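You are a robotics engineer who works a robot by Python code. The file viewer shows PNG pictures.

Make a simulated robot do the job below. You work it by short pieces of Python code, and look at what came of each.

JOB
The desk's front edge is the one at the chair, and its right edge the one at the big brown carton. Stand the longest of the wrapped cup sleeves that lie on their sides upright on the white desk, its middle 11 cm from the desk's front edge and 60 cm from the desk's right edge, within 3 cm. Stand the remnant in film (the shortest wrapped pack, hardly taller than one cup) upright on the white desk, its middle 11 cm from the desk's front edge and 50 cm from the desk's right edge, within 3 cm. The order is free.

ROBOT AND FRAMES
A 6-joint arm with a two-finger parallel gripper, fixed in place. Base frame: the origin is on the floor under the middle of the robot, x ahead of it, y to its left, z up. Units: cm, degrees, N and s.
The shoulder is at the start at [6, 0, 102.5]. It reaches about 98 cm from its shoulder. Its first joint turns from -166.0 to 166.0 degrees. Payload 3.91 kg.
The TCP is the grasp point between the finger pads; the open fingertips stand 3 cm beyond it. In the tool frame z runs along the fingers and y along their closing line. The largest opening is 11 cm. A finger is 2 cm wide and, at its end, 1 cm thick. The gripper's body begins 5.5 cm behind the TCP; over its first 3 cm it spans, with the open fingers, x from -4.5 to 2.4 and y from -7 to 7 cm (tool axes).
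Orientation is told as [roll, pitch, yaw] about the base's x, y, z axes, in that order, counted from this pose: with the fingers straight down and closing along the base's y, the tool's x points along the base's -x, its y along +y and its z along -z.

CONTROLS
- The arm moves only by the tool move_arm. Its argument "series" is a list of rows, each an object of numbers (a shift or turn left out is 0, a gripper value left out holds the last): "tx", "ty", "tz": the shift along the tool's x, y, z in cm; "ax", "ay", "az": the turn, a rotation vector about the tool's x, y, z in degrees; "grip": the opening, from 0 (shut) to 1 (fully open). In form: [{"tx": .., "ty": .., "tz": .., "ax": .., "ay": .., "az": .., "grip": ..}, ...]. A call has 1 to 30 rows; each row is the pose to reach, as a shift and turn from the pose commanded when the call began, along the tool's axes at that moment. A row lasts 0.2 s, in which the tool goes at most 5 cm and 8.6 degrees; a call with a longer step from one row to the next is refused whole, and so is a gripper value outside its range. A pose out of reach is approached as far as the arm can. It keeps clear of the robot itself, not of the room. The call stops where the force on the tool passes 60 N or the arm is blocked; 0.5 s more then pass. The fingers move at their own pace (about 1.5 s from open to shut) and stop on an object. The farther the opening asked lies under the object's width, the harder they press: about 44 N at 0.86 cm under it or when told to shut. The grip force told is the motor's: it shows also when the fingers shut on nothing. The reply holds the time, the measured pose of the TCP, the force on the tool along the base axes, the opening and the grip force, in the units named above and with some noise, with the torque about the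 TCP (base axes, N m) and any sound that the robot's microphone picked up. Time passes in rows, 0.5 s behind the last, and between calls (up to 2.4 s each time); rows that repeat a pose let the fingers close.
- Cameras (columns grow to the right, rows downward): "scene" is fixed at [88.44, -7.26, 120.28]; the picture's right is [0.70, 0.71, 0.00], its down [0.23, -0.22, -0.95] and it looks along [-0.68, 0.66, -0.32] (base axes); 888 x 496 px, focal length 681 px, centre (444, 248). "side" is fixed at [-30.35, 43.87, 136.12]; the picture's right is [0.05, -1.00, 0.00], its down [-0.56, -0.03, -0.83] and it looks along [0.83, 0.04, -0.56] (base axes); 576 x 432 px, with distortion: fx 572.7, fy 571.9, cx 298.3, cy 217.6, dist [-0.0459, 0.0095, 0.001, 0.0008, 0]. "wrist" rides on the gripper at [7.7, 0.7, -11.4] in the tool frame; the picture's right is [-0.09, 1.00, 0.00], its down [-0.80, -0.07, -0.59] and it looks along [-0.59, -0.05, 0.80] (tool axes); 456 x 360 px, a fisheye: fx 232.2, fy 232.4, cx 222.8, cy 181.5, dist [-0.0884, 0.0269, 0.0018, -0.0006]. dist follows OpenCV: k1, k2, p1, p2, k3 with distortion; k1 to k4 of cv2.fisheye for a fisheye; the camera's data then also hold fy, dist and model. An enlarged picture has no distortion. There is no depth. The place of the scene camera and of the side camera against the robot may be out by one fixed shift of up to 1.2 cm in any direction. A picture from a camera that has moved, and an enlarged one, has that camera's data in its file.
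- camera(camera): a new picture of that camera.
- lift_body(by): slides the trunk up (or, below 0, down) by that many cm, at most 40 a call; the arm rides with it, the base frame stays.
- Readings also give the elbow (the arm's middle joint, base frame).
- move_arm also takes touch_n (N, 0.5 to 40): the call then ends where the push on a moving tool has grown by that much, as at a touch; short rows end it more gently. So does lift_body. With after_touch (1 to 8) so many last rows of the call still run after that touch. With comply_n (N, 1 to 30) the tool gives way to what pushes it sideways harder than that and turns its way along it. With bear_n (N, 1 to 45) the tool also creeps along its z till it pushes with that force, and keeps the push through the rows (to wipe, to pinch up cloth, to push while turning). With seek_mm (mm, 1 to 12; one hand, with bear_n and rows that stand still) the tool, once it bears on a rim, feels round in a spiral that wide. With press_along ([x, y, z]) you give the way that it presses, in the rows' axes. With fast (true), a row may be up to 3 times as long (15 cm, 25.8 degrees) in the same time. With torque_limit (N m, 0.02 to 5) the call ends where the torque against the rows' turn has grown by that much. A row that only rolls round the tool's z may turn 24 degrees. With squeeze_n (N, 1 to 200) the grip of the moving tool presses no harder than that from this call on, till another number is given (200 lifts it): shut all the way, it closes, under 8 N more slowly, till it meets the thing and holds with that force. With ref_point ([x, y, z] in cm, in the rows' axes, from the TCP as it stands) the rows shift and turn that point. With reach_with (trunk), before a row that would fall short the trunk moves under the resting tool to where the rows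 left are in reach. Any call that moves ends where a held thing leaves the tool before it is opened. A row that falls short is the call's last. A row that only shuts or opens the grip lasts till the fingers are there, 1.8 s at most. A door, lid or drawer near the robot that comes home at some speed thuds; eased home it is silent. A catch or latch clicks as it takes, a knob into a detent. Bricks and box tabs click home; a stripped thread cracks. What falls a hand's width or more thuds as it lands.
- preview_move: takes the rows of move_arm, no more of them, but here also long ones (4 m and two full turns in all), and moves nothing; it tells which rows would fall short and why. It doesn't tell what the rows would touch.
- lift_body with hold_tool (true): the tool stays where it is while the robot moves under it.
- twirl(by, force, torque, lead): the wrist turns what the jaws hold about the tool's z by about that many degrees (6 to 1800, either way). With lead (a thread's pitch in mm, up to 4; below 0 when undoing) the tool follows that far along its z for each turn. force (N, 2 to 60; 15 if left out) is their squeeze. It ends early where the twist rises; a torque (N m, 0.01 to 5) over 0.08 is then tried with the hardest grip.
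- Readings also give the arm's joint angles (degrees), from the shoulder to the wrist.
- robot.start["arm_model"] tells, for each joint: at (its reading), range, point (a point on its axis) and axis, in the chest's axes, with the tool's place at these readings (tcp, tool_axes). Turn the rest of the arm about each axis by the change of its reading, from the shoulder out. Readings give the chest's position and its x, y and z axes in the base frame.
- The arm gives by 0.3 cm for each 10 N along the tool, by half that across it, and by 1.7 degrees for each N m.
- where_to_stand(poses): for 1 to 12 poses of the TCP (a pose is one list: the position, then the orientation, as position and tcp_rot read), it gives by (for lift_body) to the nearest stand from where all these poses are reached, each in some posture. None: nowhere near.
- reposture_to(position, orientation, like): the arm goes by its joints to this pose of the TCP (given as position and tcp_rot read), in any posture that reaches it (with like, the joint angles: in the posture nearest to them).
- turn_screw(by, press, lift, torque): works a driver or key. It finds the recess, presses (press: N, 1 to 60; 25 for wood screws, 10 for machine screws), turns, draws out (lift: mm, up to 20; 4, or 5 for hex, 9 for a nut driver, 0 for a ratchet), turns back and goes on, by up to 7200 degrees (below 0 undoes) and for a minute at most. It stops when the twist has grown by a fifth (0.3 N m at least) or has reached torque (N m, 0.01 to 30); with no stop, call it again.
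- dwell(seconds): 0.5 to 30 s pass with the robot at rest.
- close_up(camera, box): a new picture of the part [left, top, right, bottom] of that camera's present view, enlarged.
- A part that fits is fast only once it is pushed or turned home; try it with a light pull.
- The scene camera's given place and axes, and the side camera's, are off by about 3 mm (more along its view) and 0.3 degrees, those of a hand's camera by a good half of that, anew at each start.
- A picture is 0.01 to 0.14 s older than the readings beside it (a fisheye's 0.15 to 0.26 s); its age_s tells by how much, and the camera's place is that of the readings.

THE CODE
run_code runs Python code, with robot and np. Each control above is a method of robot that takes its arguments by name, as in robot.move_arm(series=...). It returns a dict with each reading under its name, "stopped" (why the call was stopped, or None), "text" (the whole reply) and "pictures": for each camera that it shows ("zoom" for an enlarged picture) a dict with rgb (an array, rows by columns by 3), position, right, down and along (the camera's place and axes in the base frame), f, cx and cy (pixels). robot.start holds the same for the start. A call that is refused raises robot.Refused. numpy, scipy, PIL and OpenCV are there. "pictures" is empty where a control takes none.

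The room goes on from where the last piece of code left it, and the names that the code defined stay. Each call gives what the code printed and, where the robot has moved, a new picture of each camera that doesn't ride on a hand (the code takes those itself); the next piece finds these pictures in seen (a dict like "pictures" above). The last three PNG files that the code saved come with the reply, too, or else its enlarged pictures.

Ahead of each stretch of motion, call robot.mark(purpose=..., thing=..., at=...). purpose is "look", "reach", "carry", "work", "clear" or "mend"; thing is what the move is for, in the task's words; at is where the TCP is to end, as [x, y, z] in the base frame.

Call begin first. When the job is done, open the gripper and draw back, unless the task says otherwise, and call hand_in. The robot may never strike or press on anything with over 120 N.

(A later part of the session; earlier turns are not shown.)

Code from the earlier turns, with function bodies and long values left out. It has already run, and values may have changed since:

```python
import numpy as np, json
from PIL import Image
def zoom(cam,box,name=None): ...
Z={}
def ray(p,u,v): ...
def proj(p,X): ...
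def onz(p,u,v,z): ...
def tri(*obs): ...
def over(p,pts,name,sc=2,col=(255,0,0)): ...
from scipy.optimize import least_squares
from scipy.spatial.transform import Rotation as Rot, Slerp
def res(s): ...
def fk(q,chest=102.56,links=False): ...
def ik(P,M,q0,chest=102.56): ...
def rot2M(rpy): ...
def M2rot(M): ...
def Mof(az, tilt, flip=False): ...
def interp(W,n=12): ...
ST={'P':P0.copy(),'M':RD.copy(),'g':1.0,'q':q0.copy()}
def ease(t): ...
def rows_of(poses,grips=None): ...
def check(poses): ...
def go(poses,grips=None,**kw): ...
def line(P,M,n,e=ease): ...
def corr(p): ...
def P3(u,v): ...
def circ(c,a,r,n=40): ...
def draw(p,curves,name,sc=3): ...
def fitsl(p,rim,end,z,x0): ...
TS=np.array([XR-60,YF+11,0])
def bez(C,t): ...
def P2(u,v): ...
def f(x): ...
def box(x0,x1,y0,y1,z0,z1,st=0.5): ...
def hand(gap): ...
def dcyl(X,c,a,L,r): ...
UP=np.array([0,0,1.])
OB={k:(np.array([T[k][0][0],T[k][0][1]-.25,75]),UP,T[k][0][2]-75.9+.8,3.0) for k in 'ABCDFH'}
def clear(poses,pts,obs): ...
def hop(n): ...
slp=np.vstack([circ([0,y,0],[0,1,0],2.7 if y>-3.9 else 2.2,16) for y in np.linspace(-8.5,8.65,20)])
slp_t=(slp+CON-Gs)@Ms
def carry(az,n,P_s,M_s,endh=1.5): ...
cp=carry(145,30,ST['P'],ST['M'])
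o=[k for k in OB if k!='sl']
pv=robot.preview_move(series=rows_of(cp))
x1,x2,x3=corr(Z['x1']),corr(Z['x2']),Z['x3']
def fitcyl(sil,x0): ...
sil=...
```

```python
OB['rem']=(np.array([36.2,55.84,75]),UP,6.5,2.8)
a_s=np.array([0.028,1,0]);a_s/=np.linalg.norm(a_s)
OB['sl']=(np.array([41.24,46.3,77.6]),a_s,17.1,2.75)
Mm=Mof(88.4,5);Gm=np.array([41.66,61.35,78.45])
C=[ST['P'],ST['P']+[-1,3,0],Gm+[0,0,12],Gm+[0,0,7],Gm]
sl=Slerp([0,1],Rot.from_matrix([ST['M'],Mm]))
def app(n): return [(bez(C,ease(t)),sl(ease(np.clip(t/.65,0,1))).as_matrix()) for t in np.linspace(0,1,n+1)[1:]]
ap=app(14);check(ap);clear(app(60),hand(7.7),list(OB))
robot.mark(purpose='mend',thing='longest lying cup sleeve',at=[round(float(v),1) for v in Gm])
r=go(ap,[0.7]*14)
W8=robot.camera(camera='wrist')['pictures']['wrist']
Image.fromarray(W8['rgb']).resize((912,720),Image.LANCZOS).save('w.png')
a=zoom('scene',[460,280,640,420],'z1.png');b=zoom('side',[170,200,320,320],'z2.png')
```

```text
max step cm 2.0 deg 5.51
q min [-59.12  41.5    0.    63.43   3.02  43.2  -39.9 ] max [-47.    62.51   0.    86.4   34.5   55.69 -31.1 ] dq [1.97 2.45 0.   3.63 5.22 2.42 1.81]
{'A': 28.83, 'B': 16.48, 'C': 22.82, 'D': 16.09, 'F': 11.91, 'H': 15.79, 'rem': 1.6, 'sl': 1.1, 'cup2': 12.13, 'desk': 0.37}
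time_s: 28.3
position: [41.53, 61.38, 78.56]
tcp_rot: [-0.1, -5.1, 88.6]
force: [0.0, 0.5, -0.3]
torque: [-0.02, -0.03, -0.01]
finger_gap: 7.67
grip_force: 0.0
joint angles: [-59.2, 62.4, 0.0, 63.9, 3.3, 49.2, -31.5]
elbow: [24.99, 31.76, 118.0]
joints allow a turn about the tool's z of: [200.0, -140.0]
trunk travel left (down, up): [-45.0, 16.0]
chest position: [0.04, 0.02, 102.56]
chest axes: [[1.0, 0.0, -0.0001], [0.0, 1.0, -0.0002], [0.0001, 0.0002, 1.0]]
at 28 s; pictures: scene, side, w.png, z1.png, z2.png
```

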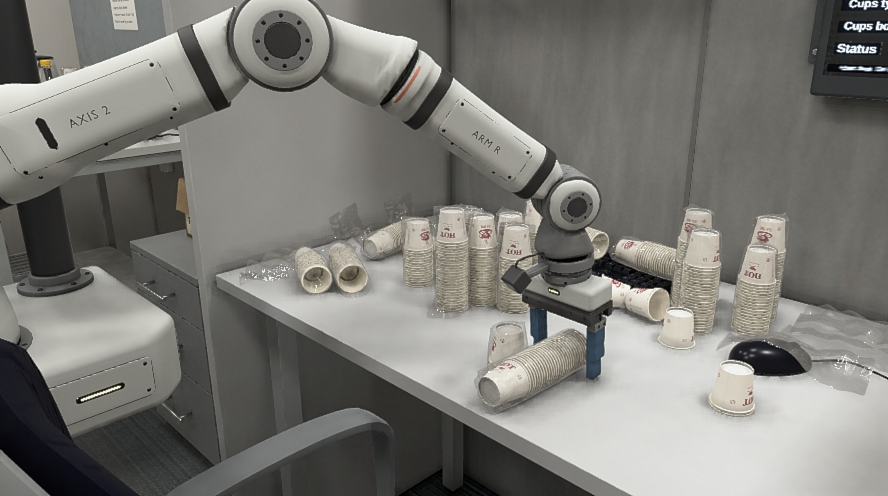

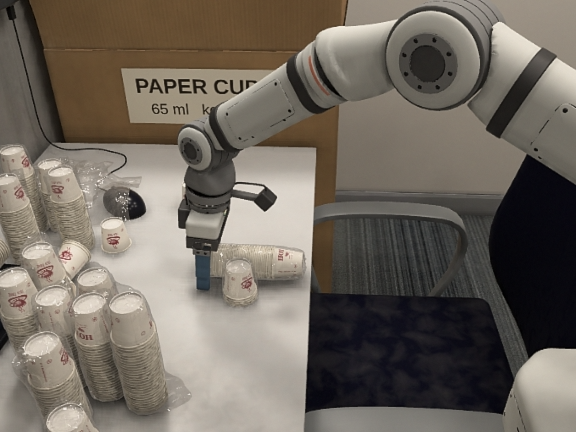

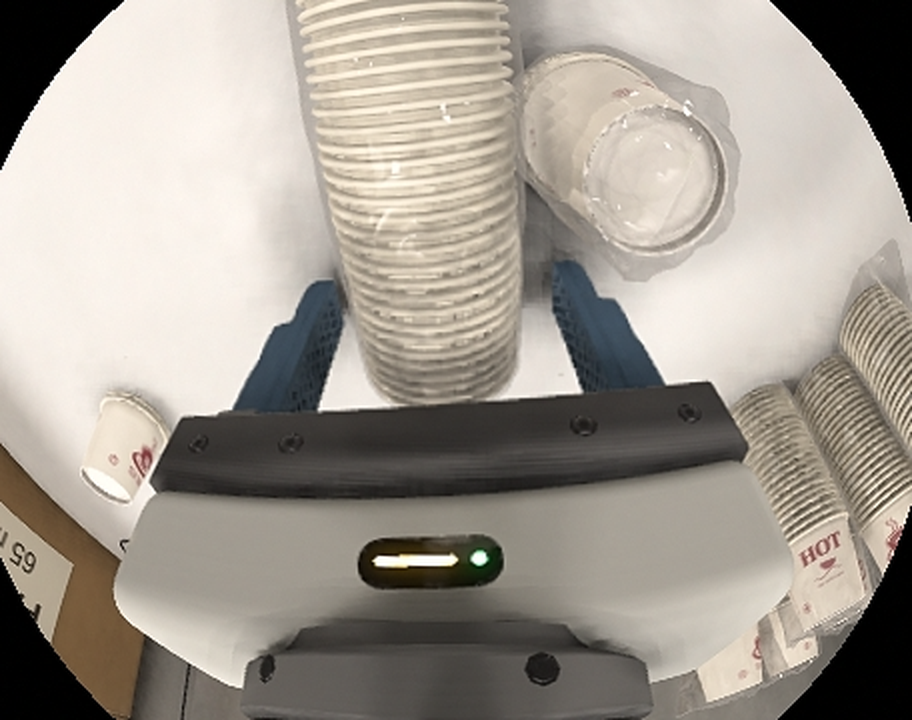

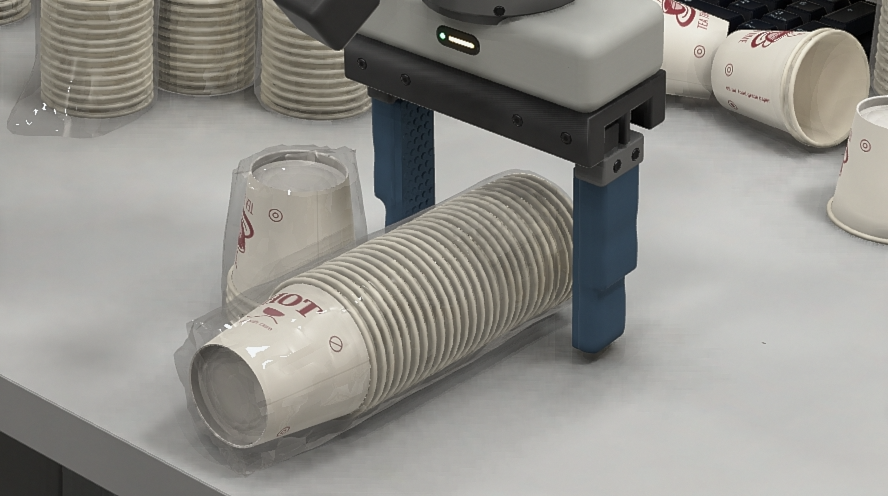

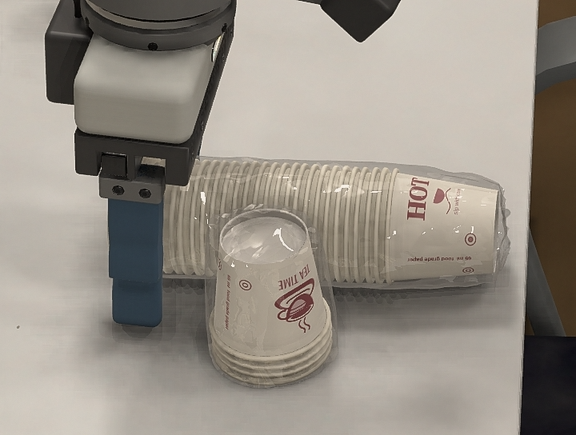

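```python
P=ST['P']+[0.35,0,0]
r=go([(P,Mm),(P,Mm)],[0.62,0.0],squeeze_n=18)
if 4.6<r['finger_gap']<5.5:
    Pe=P+[5.6,0.2,0.02];Me=Mof(90,5)
    robot.mark(purpose='mend',thing='longest lying cup sleeve',at=[round(float(v),1) for v in Pe])
    C=[P,P+[0.5,0,0.8],Pe+[-0.5,0,0.8],Pe];sl=Slerp([0,1],Rot.from_matrix([Mm,Me]))
    r=go([(bez(C,ease(t)),sl(ease(t)).as_matrix()) for t in np.linspace(0,1,9)[1:]])
W8=robot.camera(camera='wrist')['pictures']['wrist']
Image.fromarray(W8['rgb']).resize((912,720),Image.LANCZOS).save('w.png')
a=zoom('scene',[470,290,670,440],'z1.png');b=zoom('side',[170,190,330,320],'z2.png')
```

```text
time_s: 30.3
position: [41.96, 61.36, 78.51]
tcp_rot: [-0.1, -5.1, 88.5]
force: [-0.2, -0.1, 0.2]
torque: [0.0, -0.01, -0.02]
finger_gap: 5.08
grip_force: 15.7
joint angles: [-58.9, 62.5, 0.0, 63.4, 3.4, 49.5, -31.7]
elbow: [25.23, 32.05, 117.65]
joints allow a turn about the tool's z of: [200.0, -140.0]
trunk travel left (down, up): [-45.0, 16.0]
chest position: [0.04, 0.01, 102.56]
chest axes: [[1.0, 0.0, -0.0001], [0.0, 1.0, 0.0], [0.0001, 0.0, 1.0]]
time_s: 32.2
position: [47.52, 61.61, 78.55]
tcp_rot: [-0.1, -4.8, 90.1]
force: [-0.6, 0.1, -0.6]
torque: [-0.01, 0.02, 0.01]
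finger_gap: 5.05
grip_force: 15.1
joint angles: [-55.3, 68.6, 0.0, 50.4, 3.2, 56.9, -36.4]
elbow: [27.82, 31.51, 113.58]
joints allow a turn about the tool's z of: [210.0, -130.0]
trunk travel left (down, up): [-45.0, 16.0]
chest position: [0.05, 0.01, 102.57]
chest axes: [[1.0, 0.0, -0.0002], [0.0, 1.0, -0.0001], [0.0002, 0.0001, 1.0]]
at 32 s; pictures: scene, side, w.png, z1.png, z2.png
```

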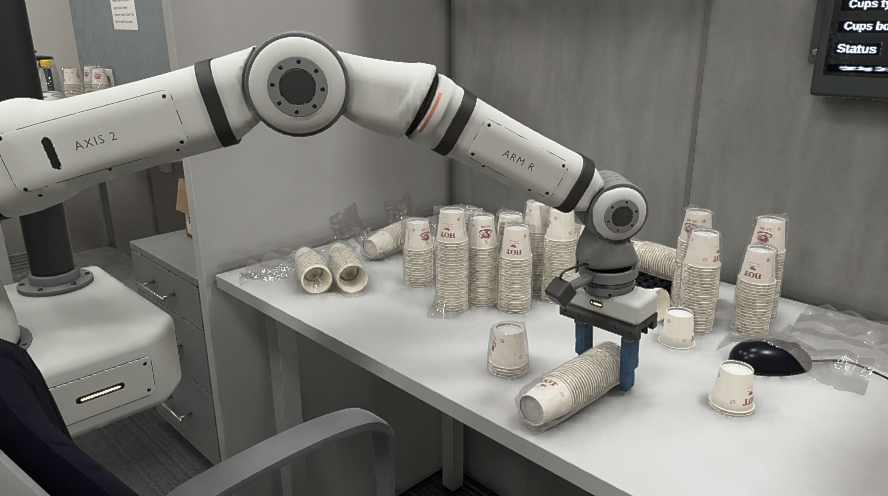

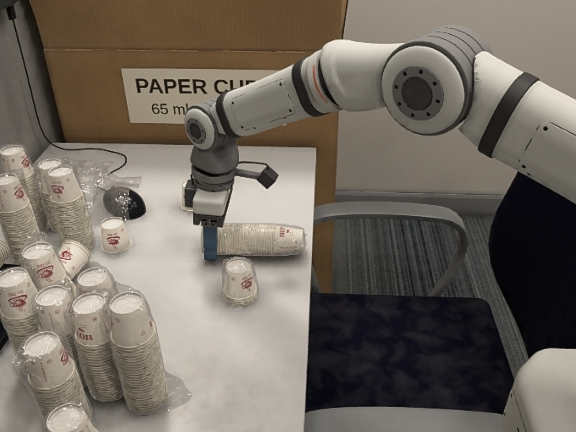

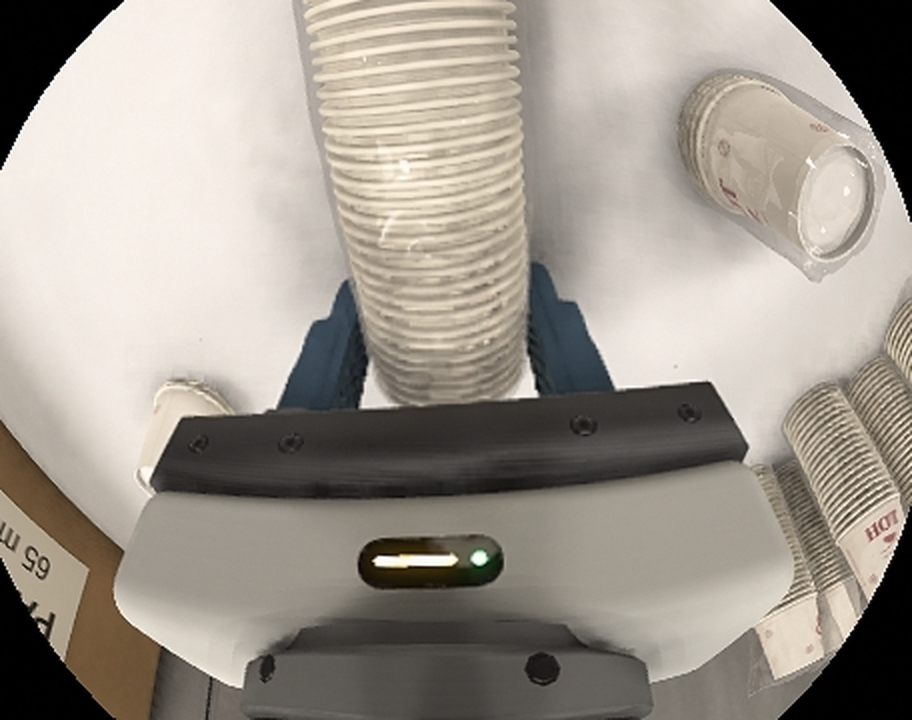

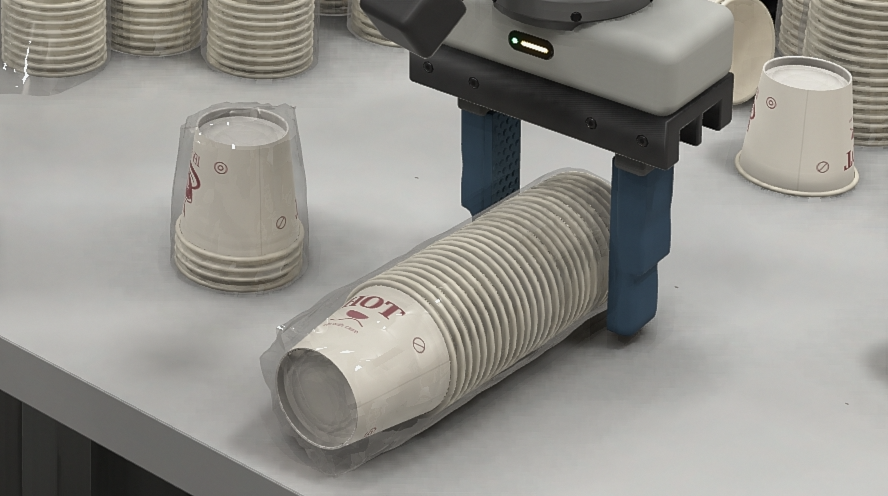

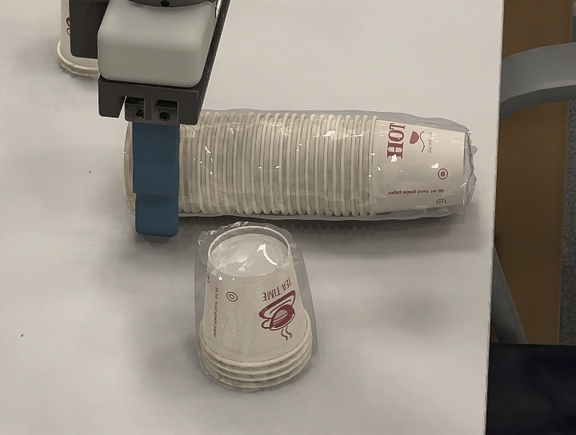

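```python
OB['sl']=(np.array([47.5,46.5,77.6]),np.array([0,1.,0]),17.1,2.75)
Ms2=Mof(90,30);Gs2=np.array([47.52,54.33,78.4])
robot.mark(purpose='mend',thing='longest lying cup sleeve',at=[round(float(v),1) for v in Gs2])
r=go([(ST['P'],ST['M'])],[0.68])
C=[ST['P'],ST['P']+[0,-1,0.8],Gs2+[0,1,0.8],Gs2];sl=Slerp([0,1],Rot.from_matrix([ST['M'],Ms2]))
def sld(n): return [(bez(C,ease(t)),sl(ease(t)).as_matrix()) for t in np.linspace(0,1,n+1)[1:]]
check(sld(9));clear(sld(40),hand(7.5),['sl','rem'])
r=go(sld(9))
W9=robot.camera(camera='wrist')['pictures']['wrist']
Image.fromarray(W9['rgb']).resize((912,720),Image.LANCZOS).save('w.png')
a=zoom('scene',[470,290,670,440],'z1.png');b=zoom('side',[170,190,330,320],'z2.png')
```

```text
time_s: 33.0
position: [47.53, 61.63, 78.52]
tcp_rot: [-0.1, -4.8, 90.1]
force: [0.0, 0.4, 0.4]
mean force: [0.37, -0.22, 0.04]
torque: [-0.04, 0.04, 0.01]
finger_gap: 7.44
grip_force: 0.1
joint angles: [-55.3, 68.6, 0.0, 50.3, 3.2, 56.9, -36.4]
elbow: [27.82, 31.51, 113.58]
joints allow a turn about the tool's z of: [210.0, -130.0]
trunk travel left (down, up): [-45.0, 16.0]
chest position: [0.05, 0.01, 102.56]
chest axes: [[1.0, 0.0, -0.0001], [0.0, 1.0, -0.0001], [0.0001, 0.0001, 1.0]]
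max step cm 1.54 deg 4.15
q min [-55.3   54.11   0.    50.3    3.2   25.21 -90.06] max [-46.71  68.6    0.    87.48  53.62  56.9  -36.4 ] dq [ 1.58  3.06  0.    7.02 10.26  6.41 10.94]
{'sl': 0.89, 'rem': 3.17, 'desk': 0.3}
time_s: 35.3
position: [47.48, 54.39, 78.46]
tcp_rot: [0.0, -30.0, 90.0]
force: [0.2, 0.7, 0.2]
torque: [-0.01, 0.0, -0.02]
finger_gap: 7.44
grip_force: 0.0
joint angles: [-46.7, 54.2, 0.0, 87.6, 53.9, 25.1, -90.4]
elbow: [29.55, 25.41, 122.79]
joints allow a turn about the tool's z of: [260.0, -80.0]
trunk travel left (down, up): [-45.0, 16.0]
chest position: [0.04, 0.02, 102.56]
chest axes: [[1.0, 0.0, -0.0001], [0.0, 1.0, -0.0001], [0.0001, 0.0001, 1.0]]
at 35 s; pictures: scene, side, w.png, z1.png, z2.png
```

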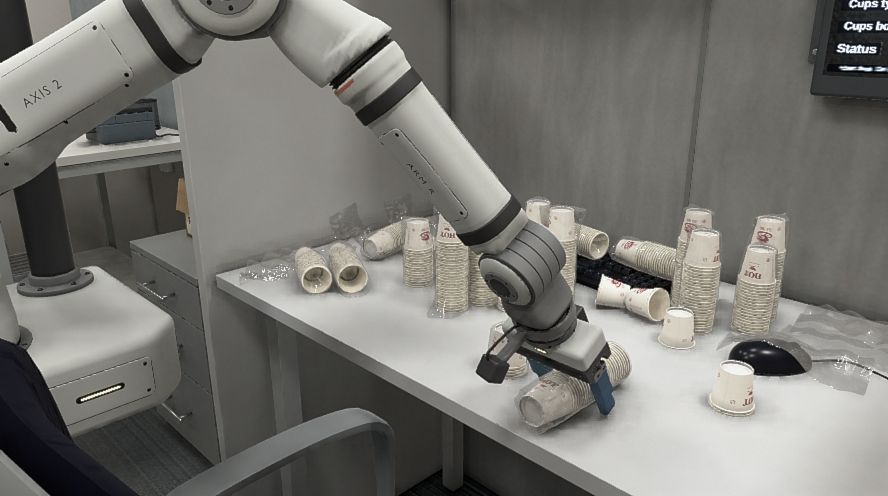

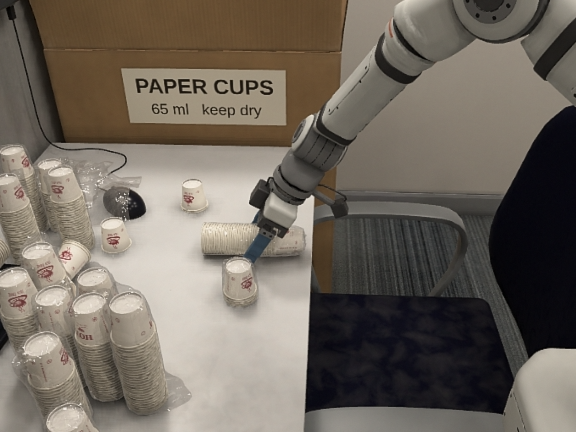

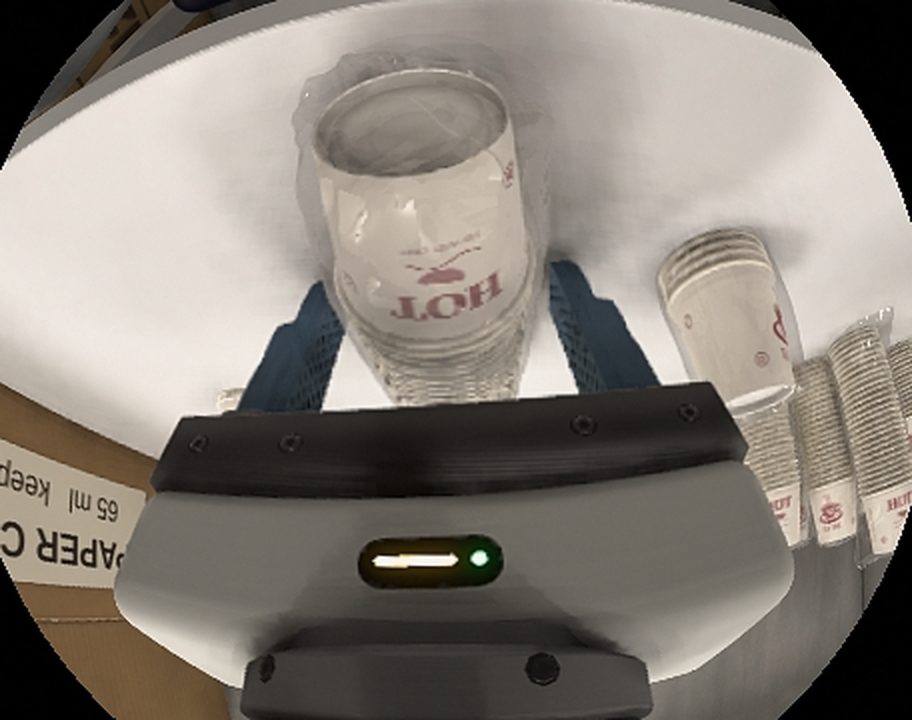

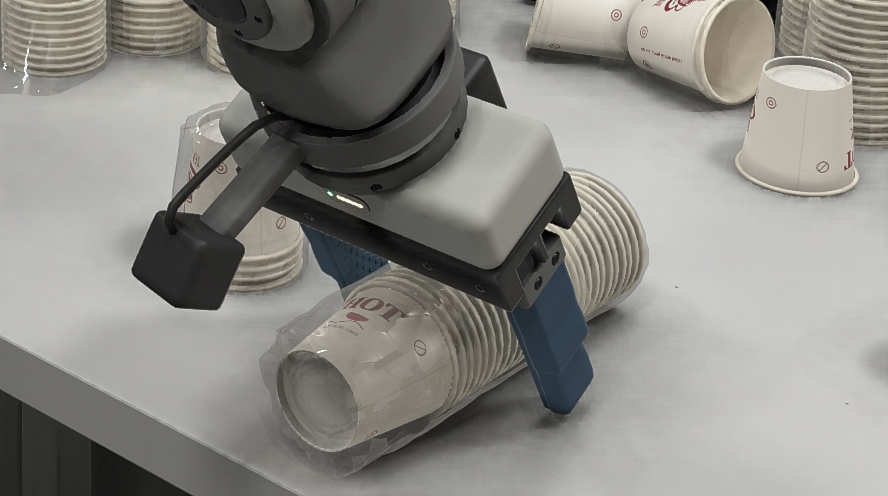

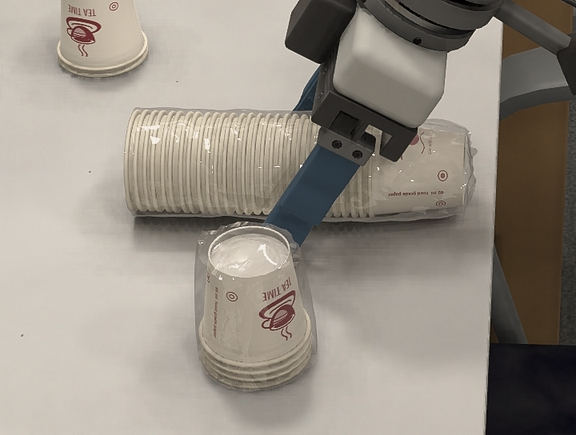

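```python
r=go([(ST['P'],ST['M'])],[0.0],squeeze_n=26)
GP=np.array(r['position']);GM=rot2M(r['tcp_rot'])
W10=robot.camera(camera='wrist')['pictures']['wrist']
Image.fromarray(W10['rgb']).resize((912,720),Image.LANCZOS).save('w.png')
Z['y1']=zoom('wrist',[140,20,290,205],'z1.png')
def carry2(az,n,P_s,M_s,endh=1.5):
    Me=Mof(az,60,True); sl=Slerp([0,1],Rot.from_matrix([M_s,Me]))
    c0=P_s+M_s[:,2]*1.0;c1=np.array([TS[0]+.1,TS[1]+.05,75+8.6+endh])
    C=[c0,c0+[0,0,9],c0+[1,0,15],c0+[-3,0,20],c1+[2,0,15],c1+[0,0,9],c1]
    out=[]
    for t in np.linspace(0,1,n+1)[1:]:
        w=np.clip((t-.08)/.84,0,1); w=0.45*ease(w)+0.55*(w-np.sin(2*np.pi*w)/(2*np.pi)*0.3)
        M=sl(np.clip(w,0,1)).as_matrix();out.append((bez(C,ease(t))-M[:,2]*1.0,M))
    return out
slp_t=(slp+np.array([47.5,54.87,77.58])-GP)@GM
for az in (135,145):
    check(carry2(az,30,ST['P'],ST['M']));clear(carry2(az,60,ST['P'],ST['M']),hand(5.2),o);clear(carry2(az,60,ST['P'],ST['M'])[8:],slp_t,o)
    Pe,Me=carry2(az,30,ST['P'],ST['M'],0)[-1];clear([(Pe,Me)],hand(8),o)
```

```text
time_s: 36.6
position: [47.48, 54.36, 78.49]
tcp_rot: [0.0, -30.0, 90.0]
force: [-0.5, -0.3, 0.7]
mean force: [0.12, 0.04, 0.21]
torque: [0.03, -0.02, -0.03]
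finger_gap: 4.98
grip_force: 19.5
joint angles: [-46.7, 54.1, 0.0, 87.6, 53.8, 25.1, -90.2]
elbow: [29.55, 25.41, 122.79]
joints allow a turn about the tool's z of: [260.0, -80.0]
trunk travel left (down, up): [-45.0, 16.0]
chest position: [0.04, 0.01, 102.57]
chest axes: [[1.0, 0.0, -0.0001], [0.0, 1.0, 0.0], [0.0001, 0.0, 1.0]]
max step cm 2.03 deg 8.18
q min [-52.08  40.22   0.    74.67  31.46  25.1  -90.2 ] max [-46.21  54.1    0.   101.3   79.39  67.24  35.52] dq [0.71 1.32 0.   3.1  4.01 4.42 7.69]
{'A': 19.82, 'B': 8.72, 'C': 17.62, 'D': 10.98, 'F': 9.62, 'H': 17.06, 'rem': 3.41, 'cup2': 12.52, 'desk': 0.35}
{'A': 19.97, 'B': 8.1, 'C': 17.38, 'D': 11.15, 'F': 10.63, 'H': 17.71, 'rem': 2.54, 'cup2': 8.45, 'desk': 1.44}
{'A': 19.68, 'B': 9.02, 'C': 17.8, 'D': 11.12, 'F': 9.16, 'H': 16.24, 'rem': 2.3, 'cup2': 25.7, 'desk': 6.73}
max step cm 2.02 deg 7.81
q min [-52.28  42.92   0.    71.87  28.35  25.1  -90.2 ] max [-46.62  54.1    0.    94.32  69.6   72.58  38.1 ] dq [0.68 1.33 0.   2.77 4.22 4.83 7.77]
{'A': 20.4, 'B': 8.48, 'C': 17.07, 'D': 10.47, 'F': 9.39, 'H': 17.0, 'rem': 2.9, 'cup2': 12.52, 'desk': 0.35}
{'A': 20.03, 'B': 8.08, 'C': 17.43, 'D': 11.14, 'F': 10.55, 'H': 17.53, 'rem': 2.68, 'cup2': 8.5, 'desk': 1.44}
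{'A': 20.46, 'B': 8.73, 'C': 17.01, 'D': 10.29, 'F': 8.57, 'H': 15.9, 'rem': 1.43, 'cup2': 24.21, 'desk': 6.73}
at 37 s; pictures: scene, side, w.png, z1.png
```

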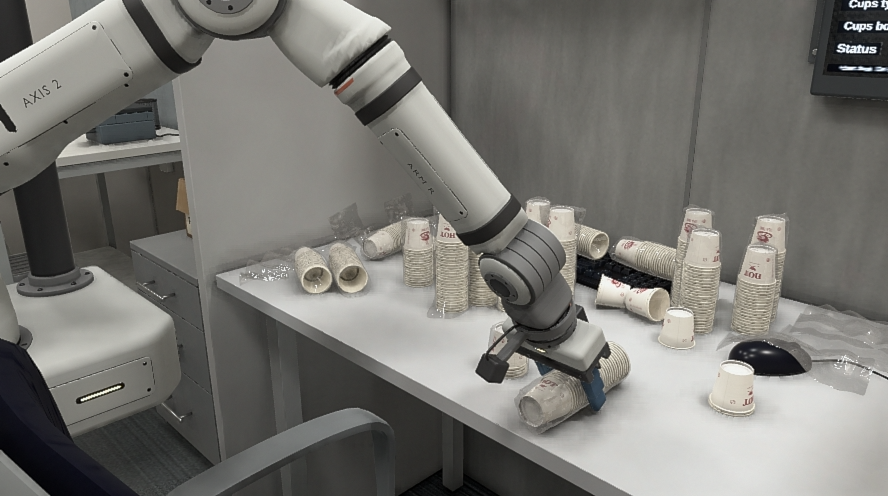

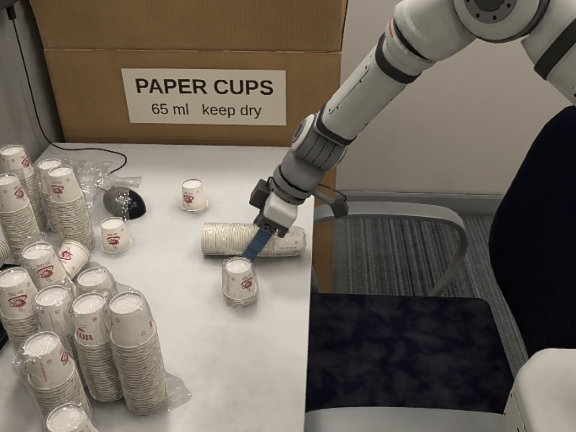

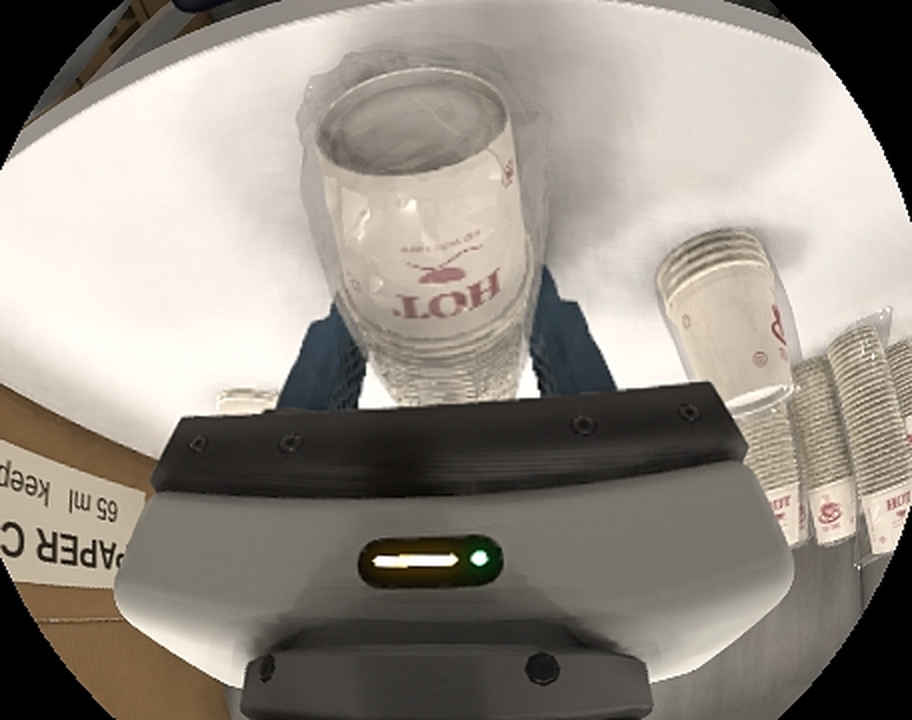

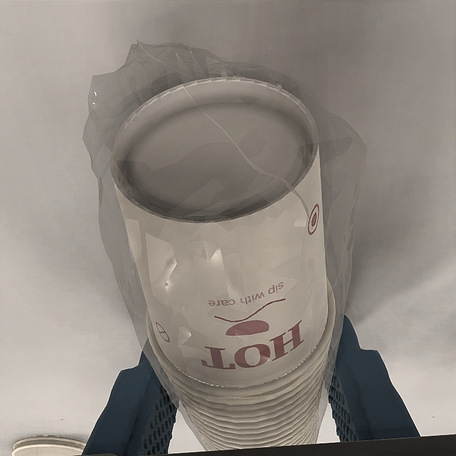

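```python
robot.mark(purpose='carry',thing='longest lying cup sleeve',at=[27.0,55.3,84.1])
r=go(line(ST['P']+[0,0,4],ST['M'],6))
Z['y2']=zoom('wrist',[140,20,290,205])
Image.fromarray(np.hstack([Z['y1']['rgb'],Z['y2']['rgb']])).resize((1824,912),Image.LANCZOS).save('z1.png')
```

```text
time_s: 38.3
position: [47.44, 54.32, 82.5]
tcp_rot: [0.0, -30.0, 90.0]
force: [-0.4, 0.1, -0.8]
torque: [0.0, -0.05, -0.03]
finger_gap: 4.85
grip_force: 23.5
joint angles: [-46.8, 49.9, 0.0, 88.3, 48.3, 27.3, -84.1]
elbow: [28.61, 24.17, 125.29]
joints allow a turn about the tool's z of: [250.0, -90.0]
trunk travel left (down, up): [-45.0, 16.0]
chest position: [0.05, 0.02, 102.56]
chest axes: [[1.0, 0.0, -0.0002], [0.0, 1.0, -0.0002], [0.0002, 0.0002, 1.0]]
at 38 s; pictures: scene, side, z1.png
```

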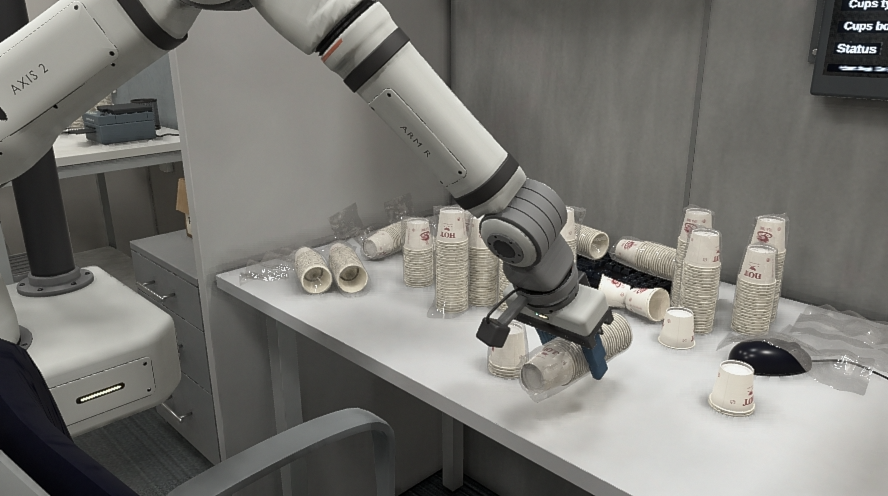

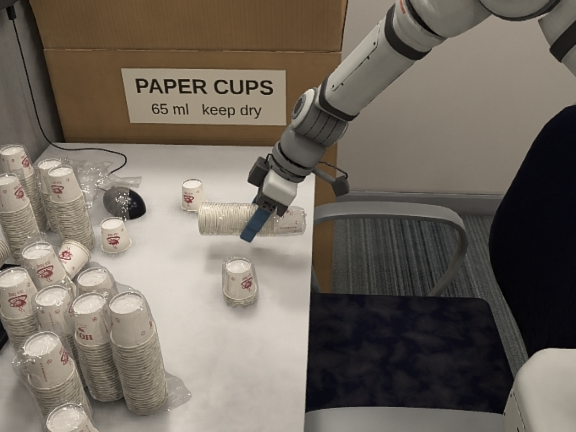

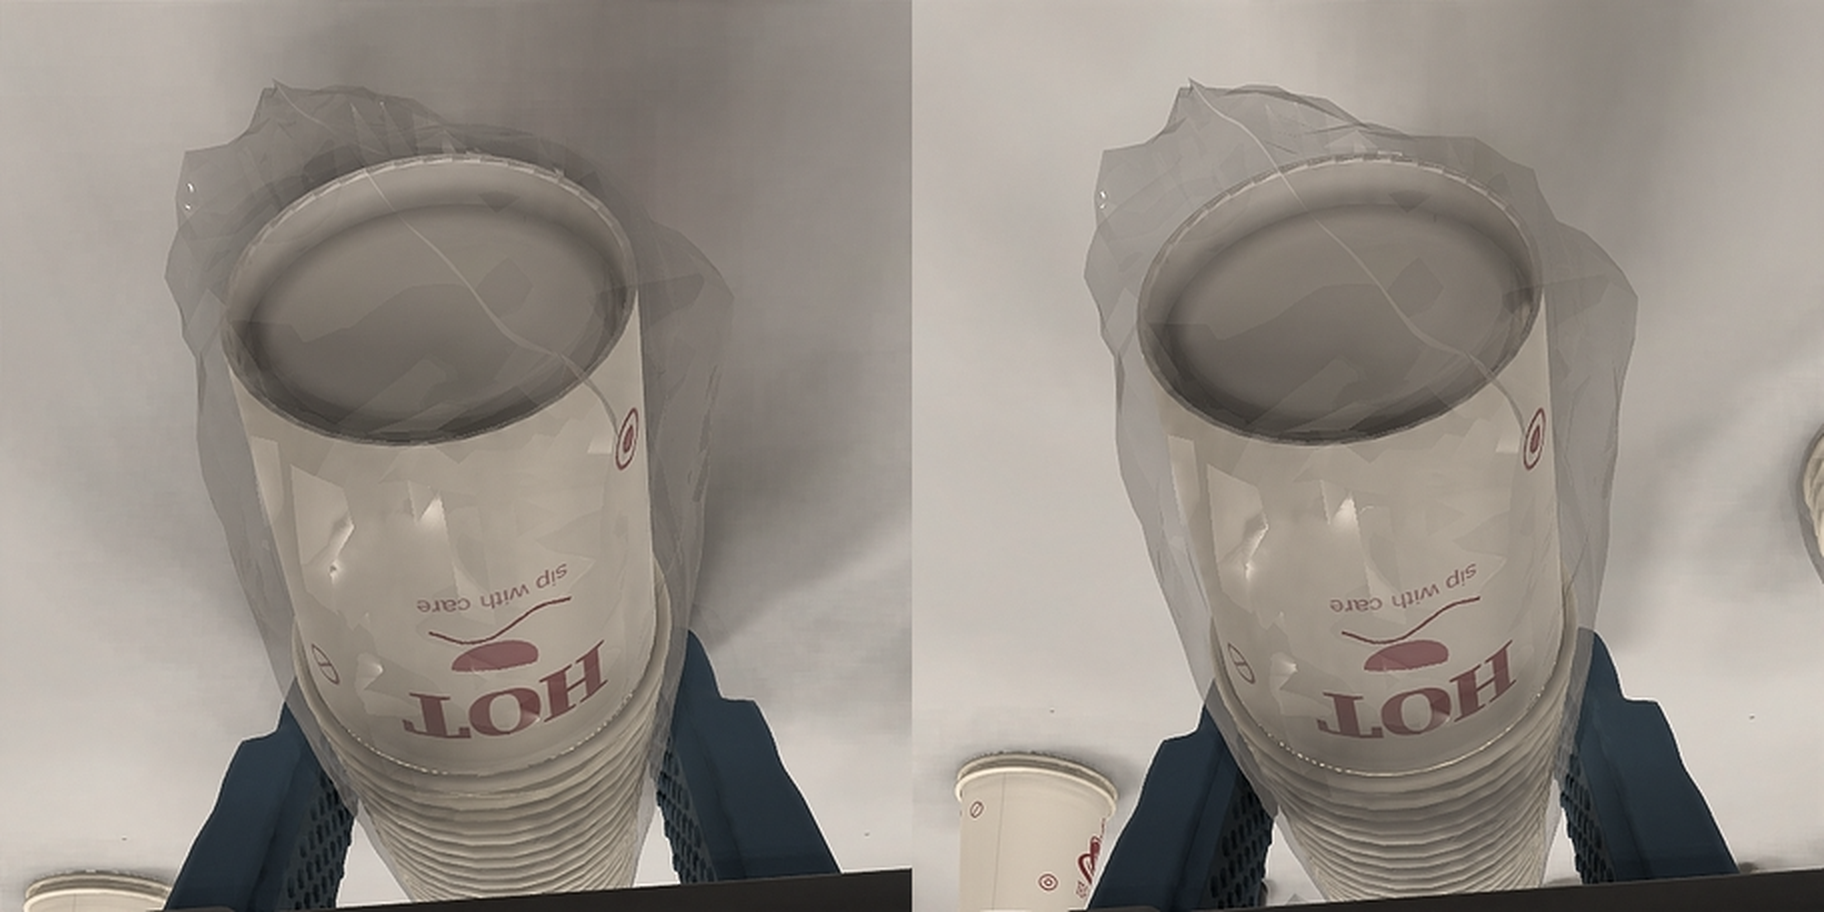

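```python
def carry3(az,n,P_s,M_s,endh=1.5):
    Me=Mof(az,60,True); sl=Slerp([0,1],Rot.from_matrix([M_s,Me]))
    c0=P_s+M_s[:,2]*1.0;c1=np.array([TS[0]+.1,TS[1]+.05,75+8.6+endh])
    C=[c0,c0+[0,0,6],c0+[1,0,11],c0+[-3,0,16],c1+[2,0,15],c1+[0,0,9],c1]
    out=[]
    for t in np.linspace(0,1,n+1)[1:]:
        w=np.clip(t/.9,0,1); w=0.45*ease(w)+0.55*(w-np.sin(2*np.pi*w)/(2*np.pi)*0.4)
        M=sl(np.clip(w,0,1)).as_matrix();out.append((bez(C,ease(t))-M[:,2]*1.0,M))
    return out
cp=carry3(133,30,ST['P'],ST['M']);check(cp)
clear(carry3(133,60,ST['P'],ST['M']),hand(5.2),o);clear(carry3(133,60,ST['P'],ST['M']),slp_t,o)
pv=robot.preview_move(series=rows_of(cp));print(pv['text'])
if 'every row is in reach' in pv['text']:
    robot.mark(purpose='carry',thing='longest lying cup sleeve',at=[round(float(v),1) for v in cp[-1][0]-[0,0,1.5]])
    r=go(cp,squeeze_n=21)
    Z['y3']=zoom('wrist',[140,20,290,205])
    Image.fromarray(np.hstack([Z['y1']['rgb'],Z['y3']['rgb']])).resize((1824,912),Image.LANCZOS).save('w.png')
    Z['u']=zoom('scene',[380,210,560,380]);Z['v']=zoom('side',[180,220,300,360])
    Image.fromarray(Z['u']['rgb']).resize((1776,992),Image.LANCZOS).save('z1.png');Image.fromarray(Z['v']['rgb']).resize((1152,870),Image.LANCZOS).save('z2.png')
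```

```text
max step cm 2.03 deg 8.02
q min [-51.97  40.01   0.    72.06  32.19  27.3  -84.1 ] max [-45.3   50.11   0.   102.78  81.56  68.64  35.85] dq [0.81 1.39 0.   3.54 3.92 4.23 7.19]
{'A': 19.71, 'B': 8.62, 'C': 17.84, 'D': 11.22, 'F': 9.77, 'H': 17.13, 'rem': 3.57, 'cup2': 12.55, 'desk': 4.29}
{'A': 19.97, 'B': 8.15, 'C': 17.38, 'D': 11.13, 'F': 10.73, 'H': 18.08, 'rem': 2.8, 'cup2': 8.49, 'desk': 1.44}
every row is in reach
time_s: 44.7
position: [26.93, 55.34, 85.55]
tcp_rot: [0.4, 59.9, -46.7]
force: [0.2, 0.9, 0.3]
torque: [0.02, 0.0, -0.03]
finger_gap: 4.85
grip_force: 23.9
joint angles: [-52.0, 48.1, 0.0, 102.7, 81.7, 59.7, 33.6]
elbow: [25.96, 25.59, 126.58]
joints allow a turn about the tool's z of: [130.0, -200.0]
trunk travel left (down, up): [-45.0, 16.0]
chest position: [0.05, 0.02, 102.56]
chest axes: [[1.0, 0.0, -0.0002], [0.0, 1.0, -0.0002], [0.0002, 0.0002, 1.0]]
at 45 s; pictures: scene, side, w.png, z1.png, z2.png
```

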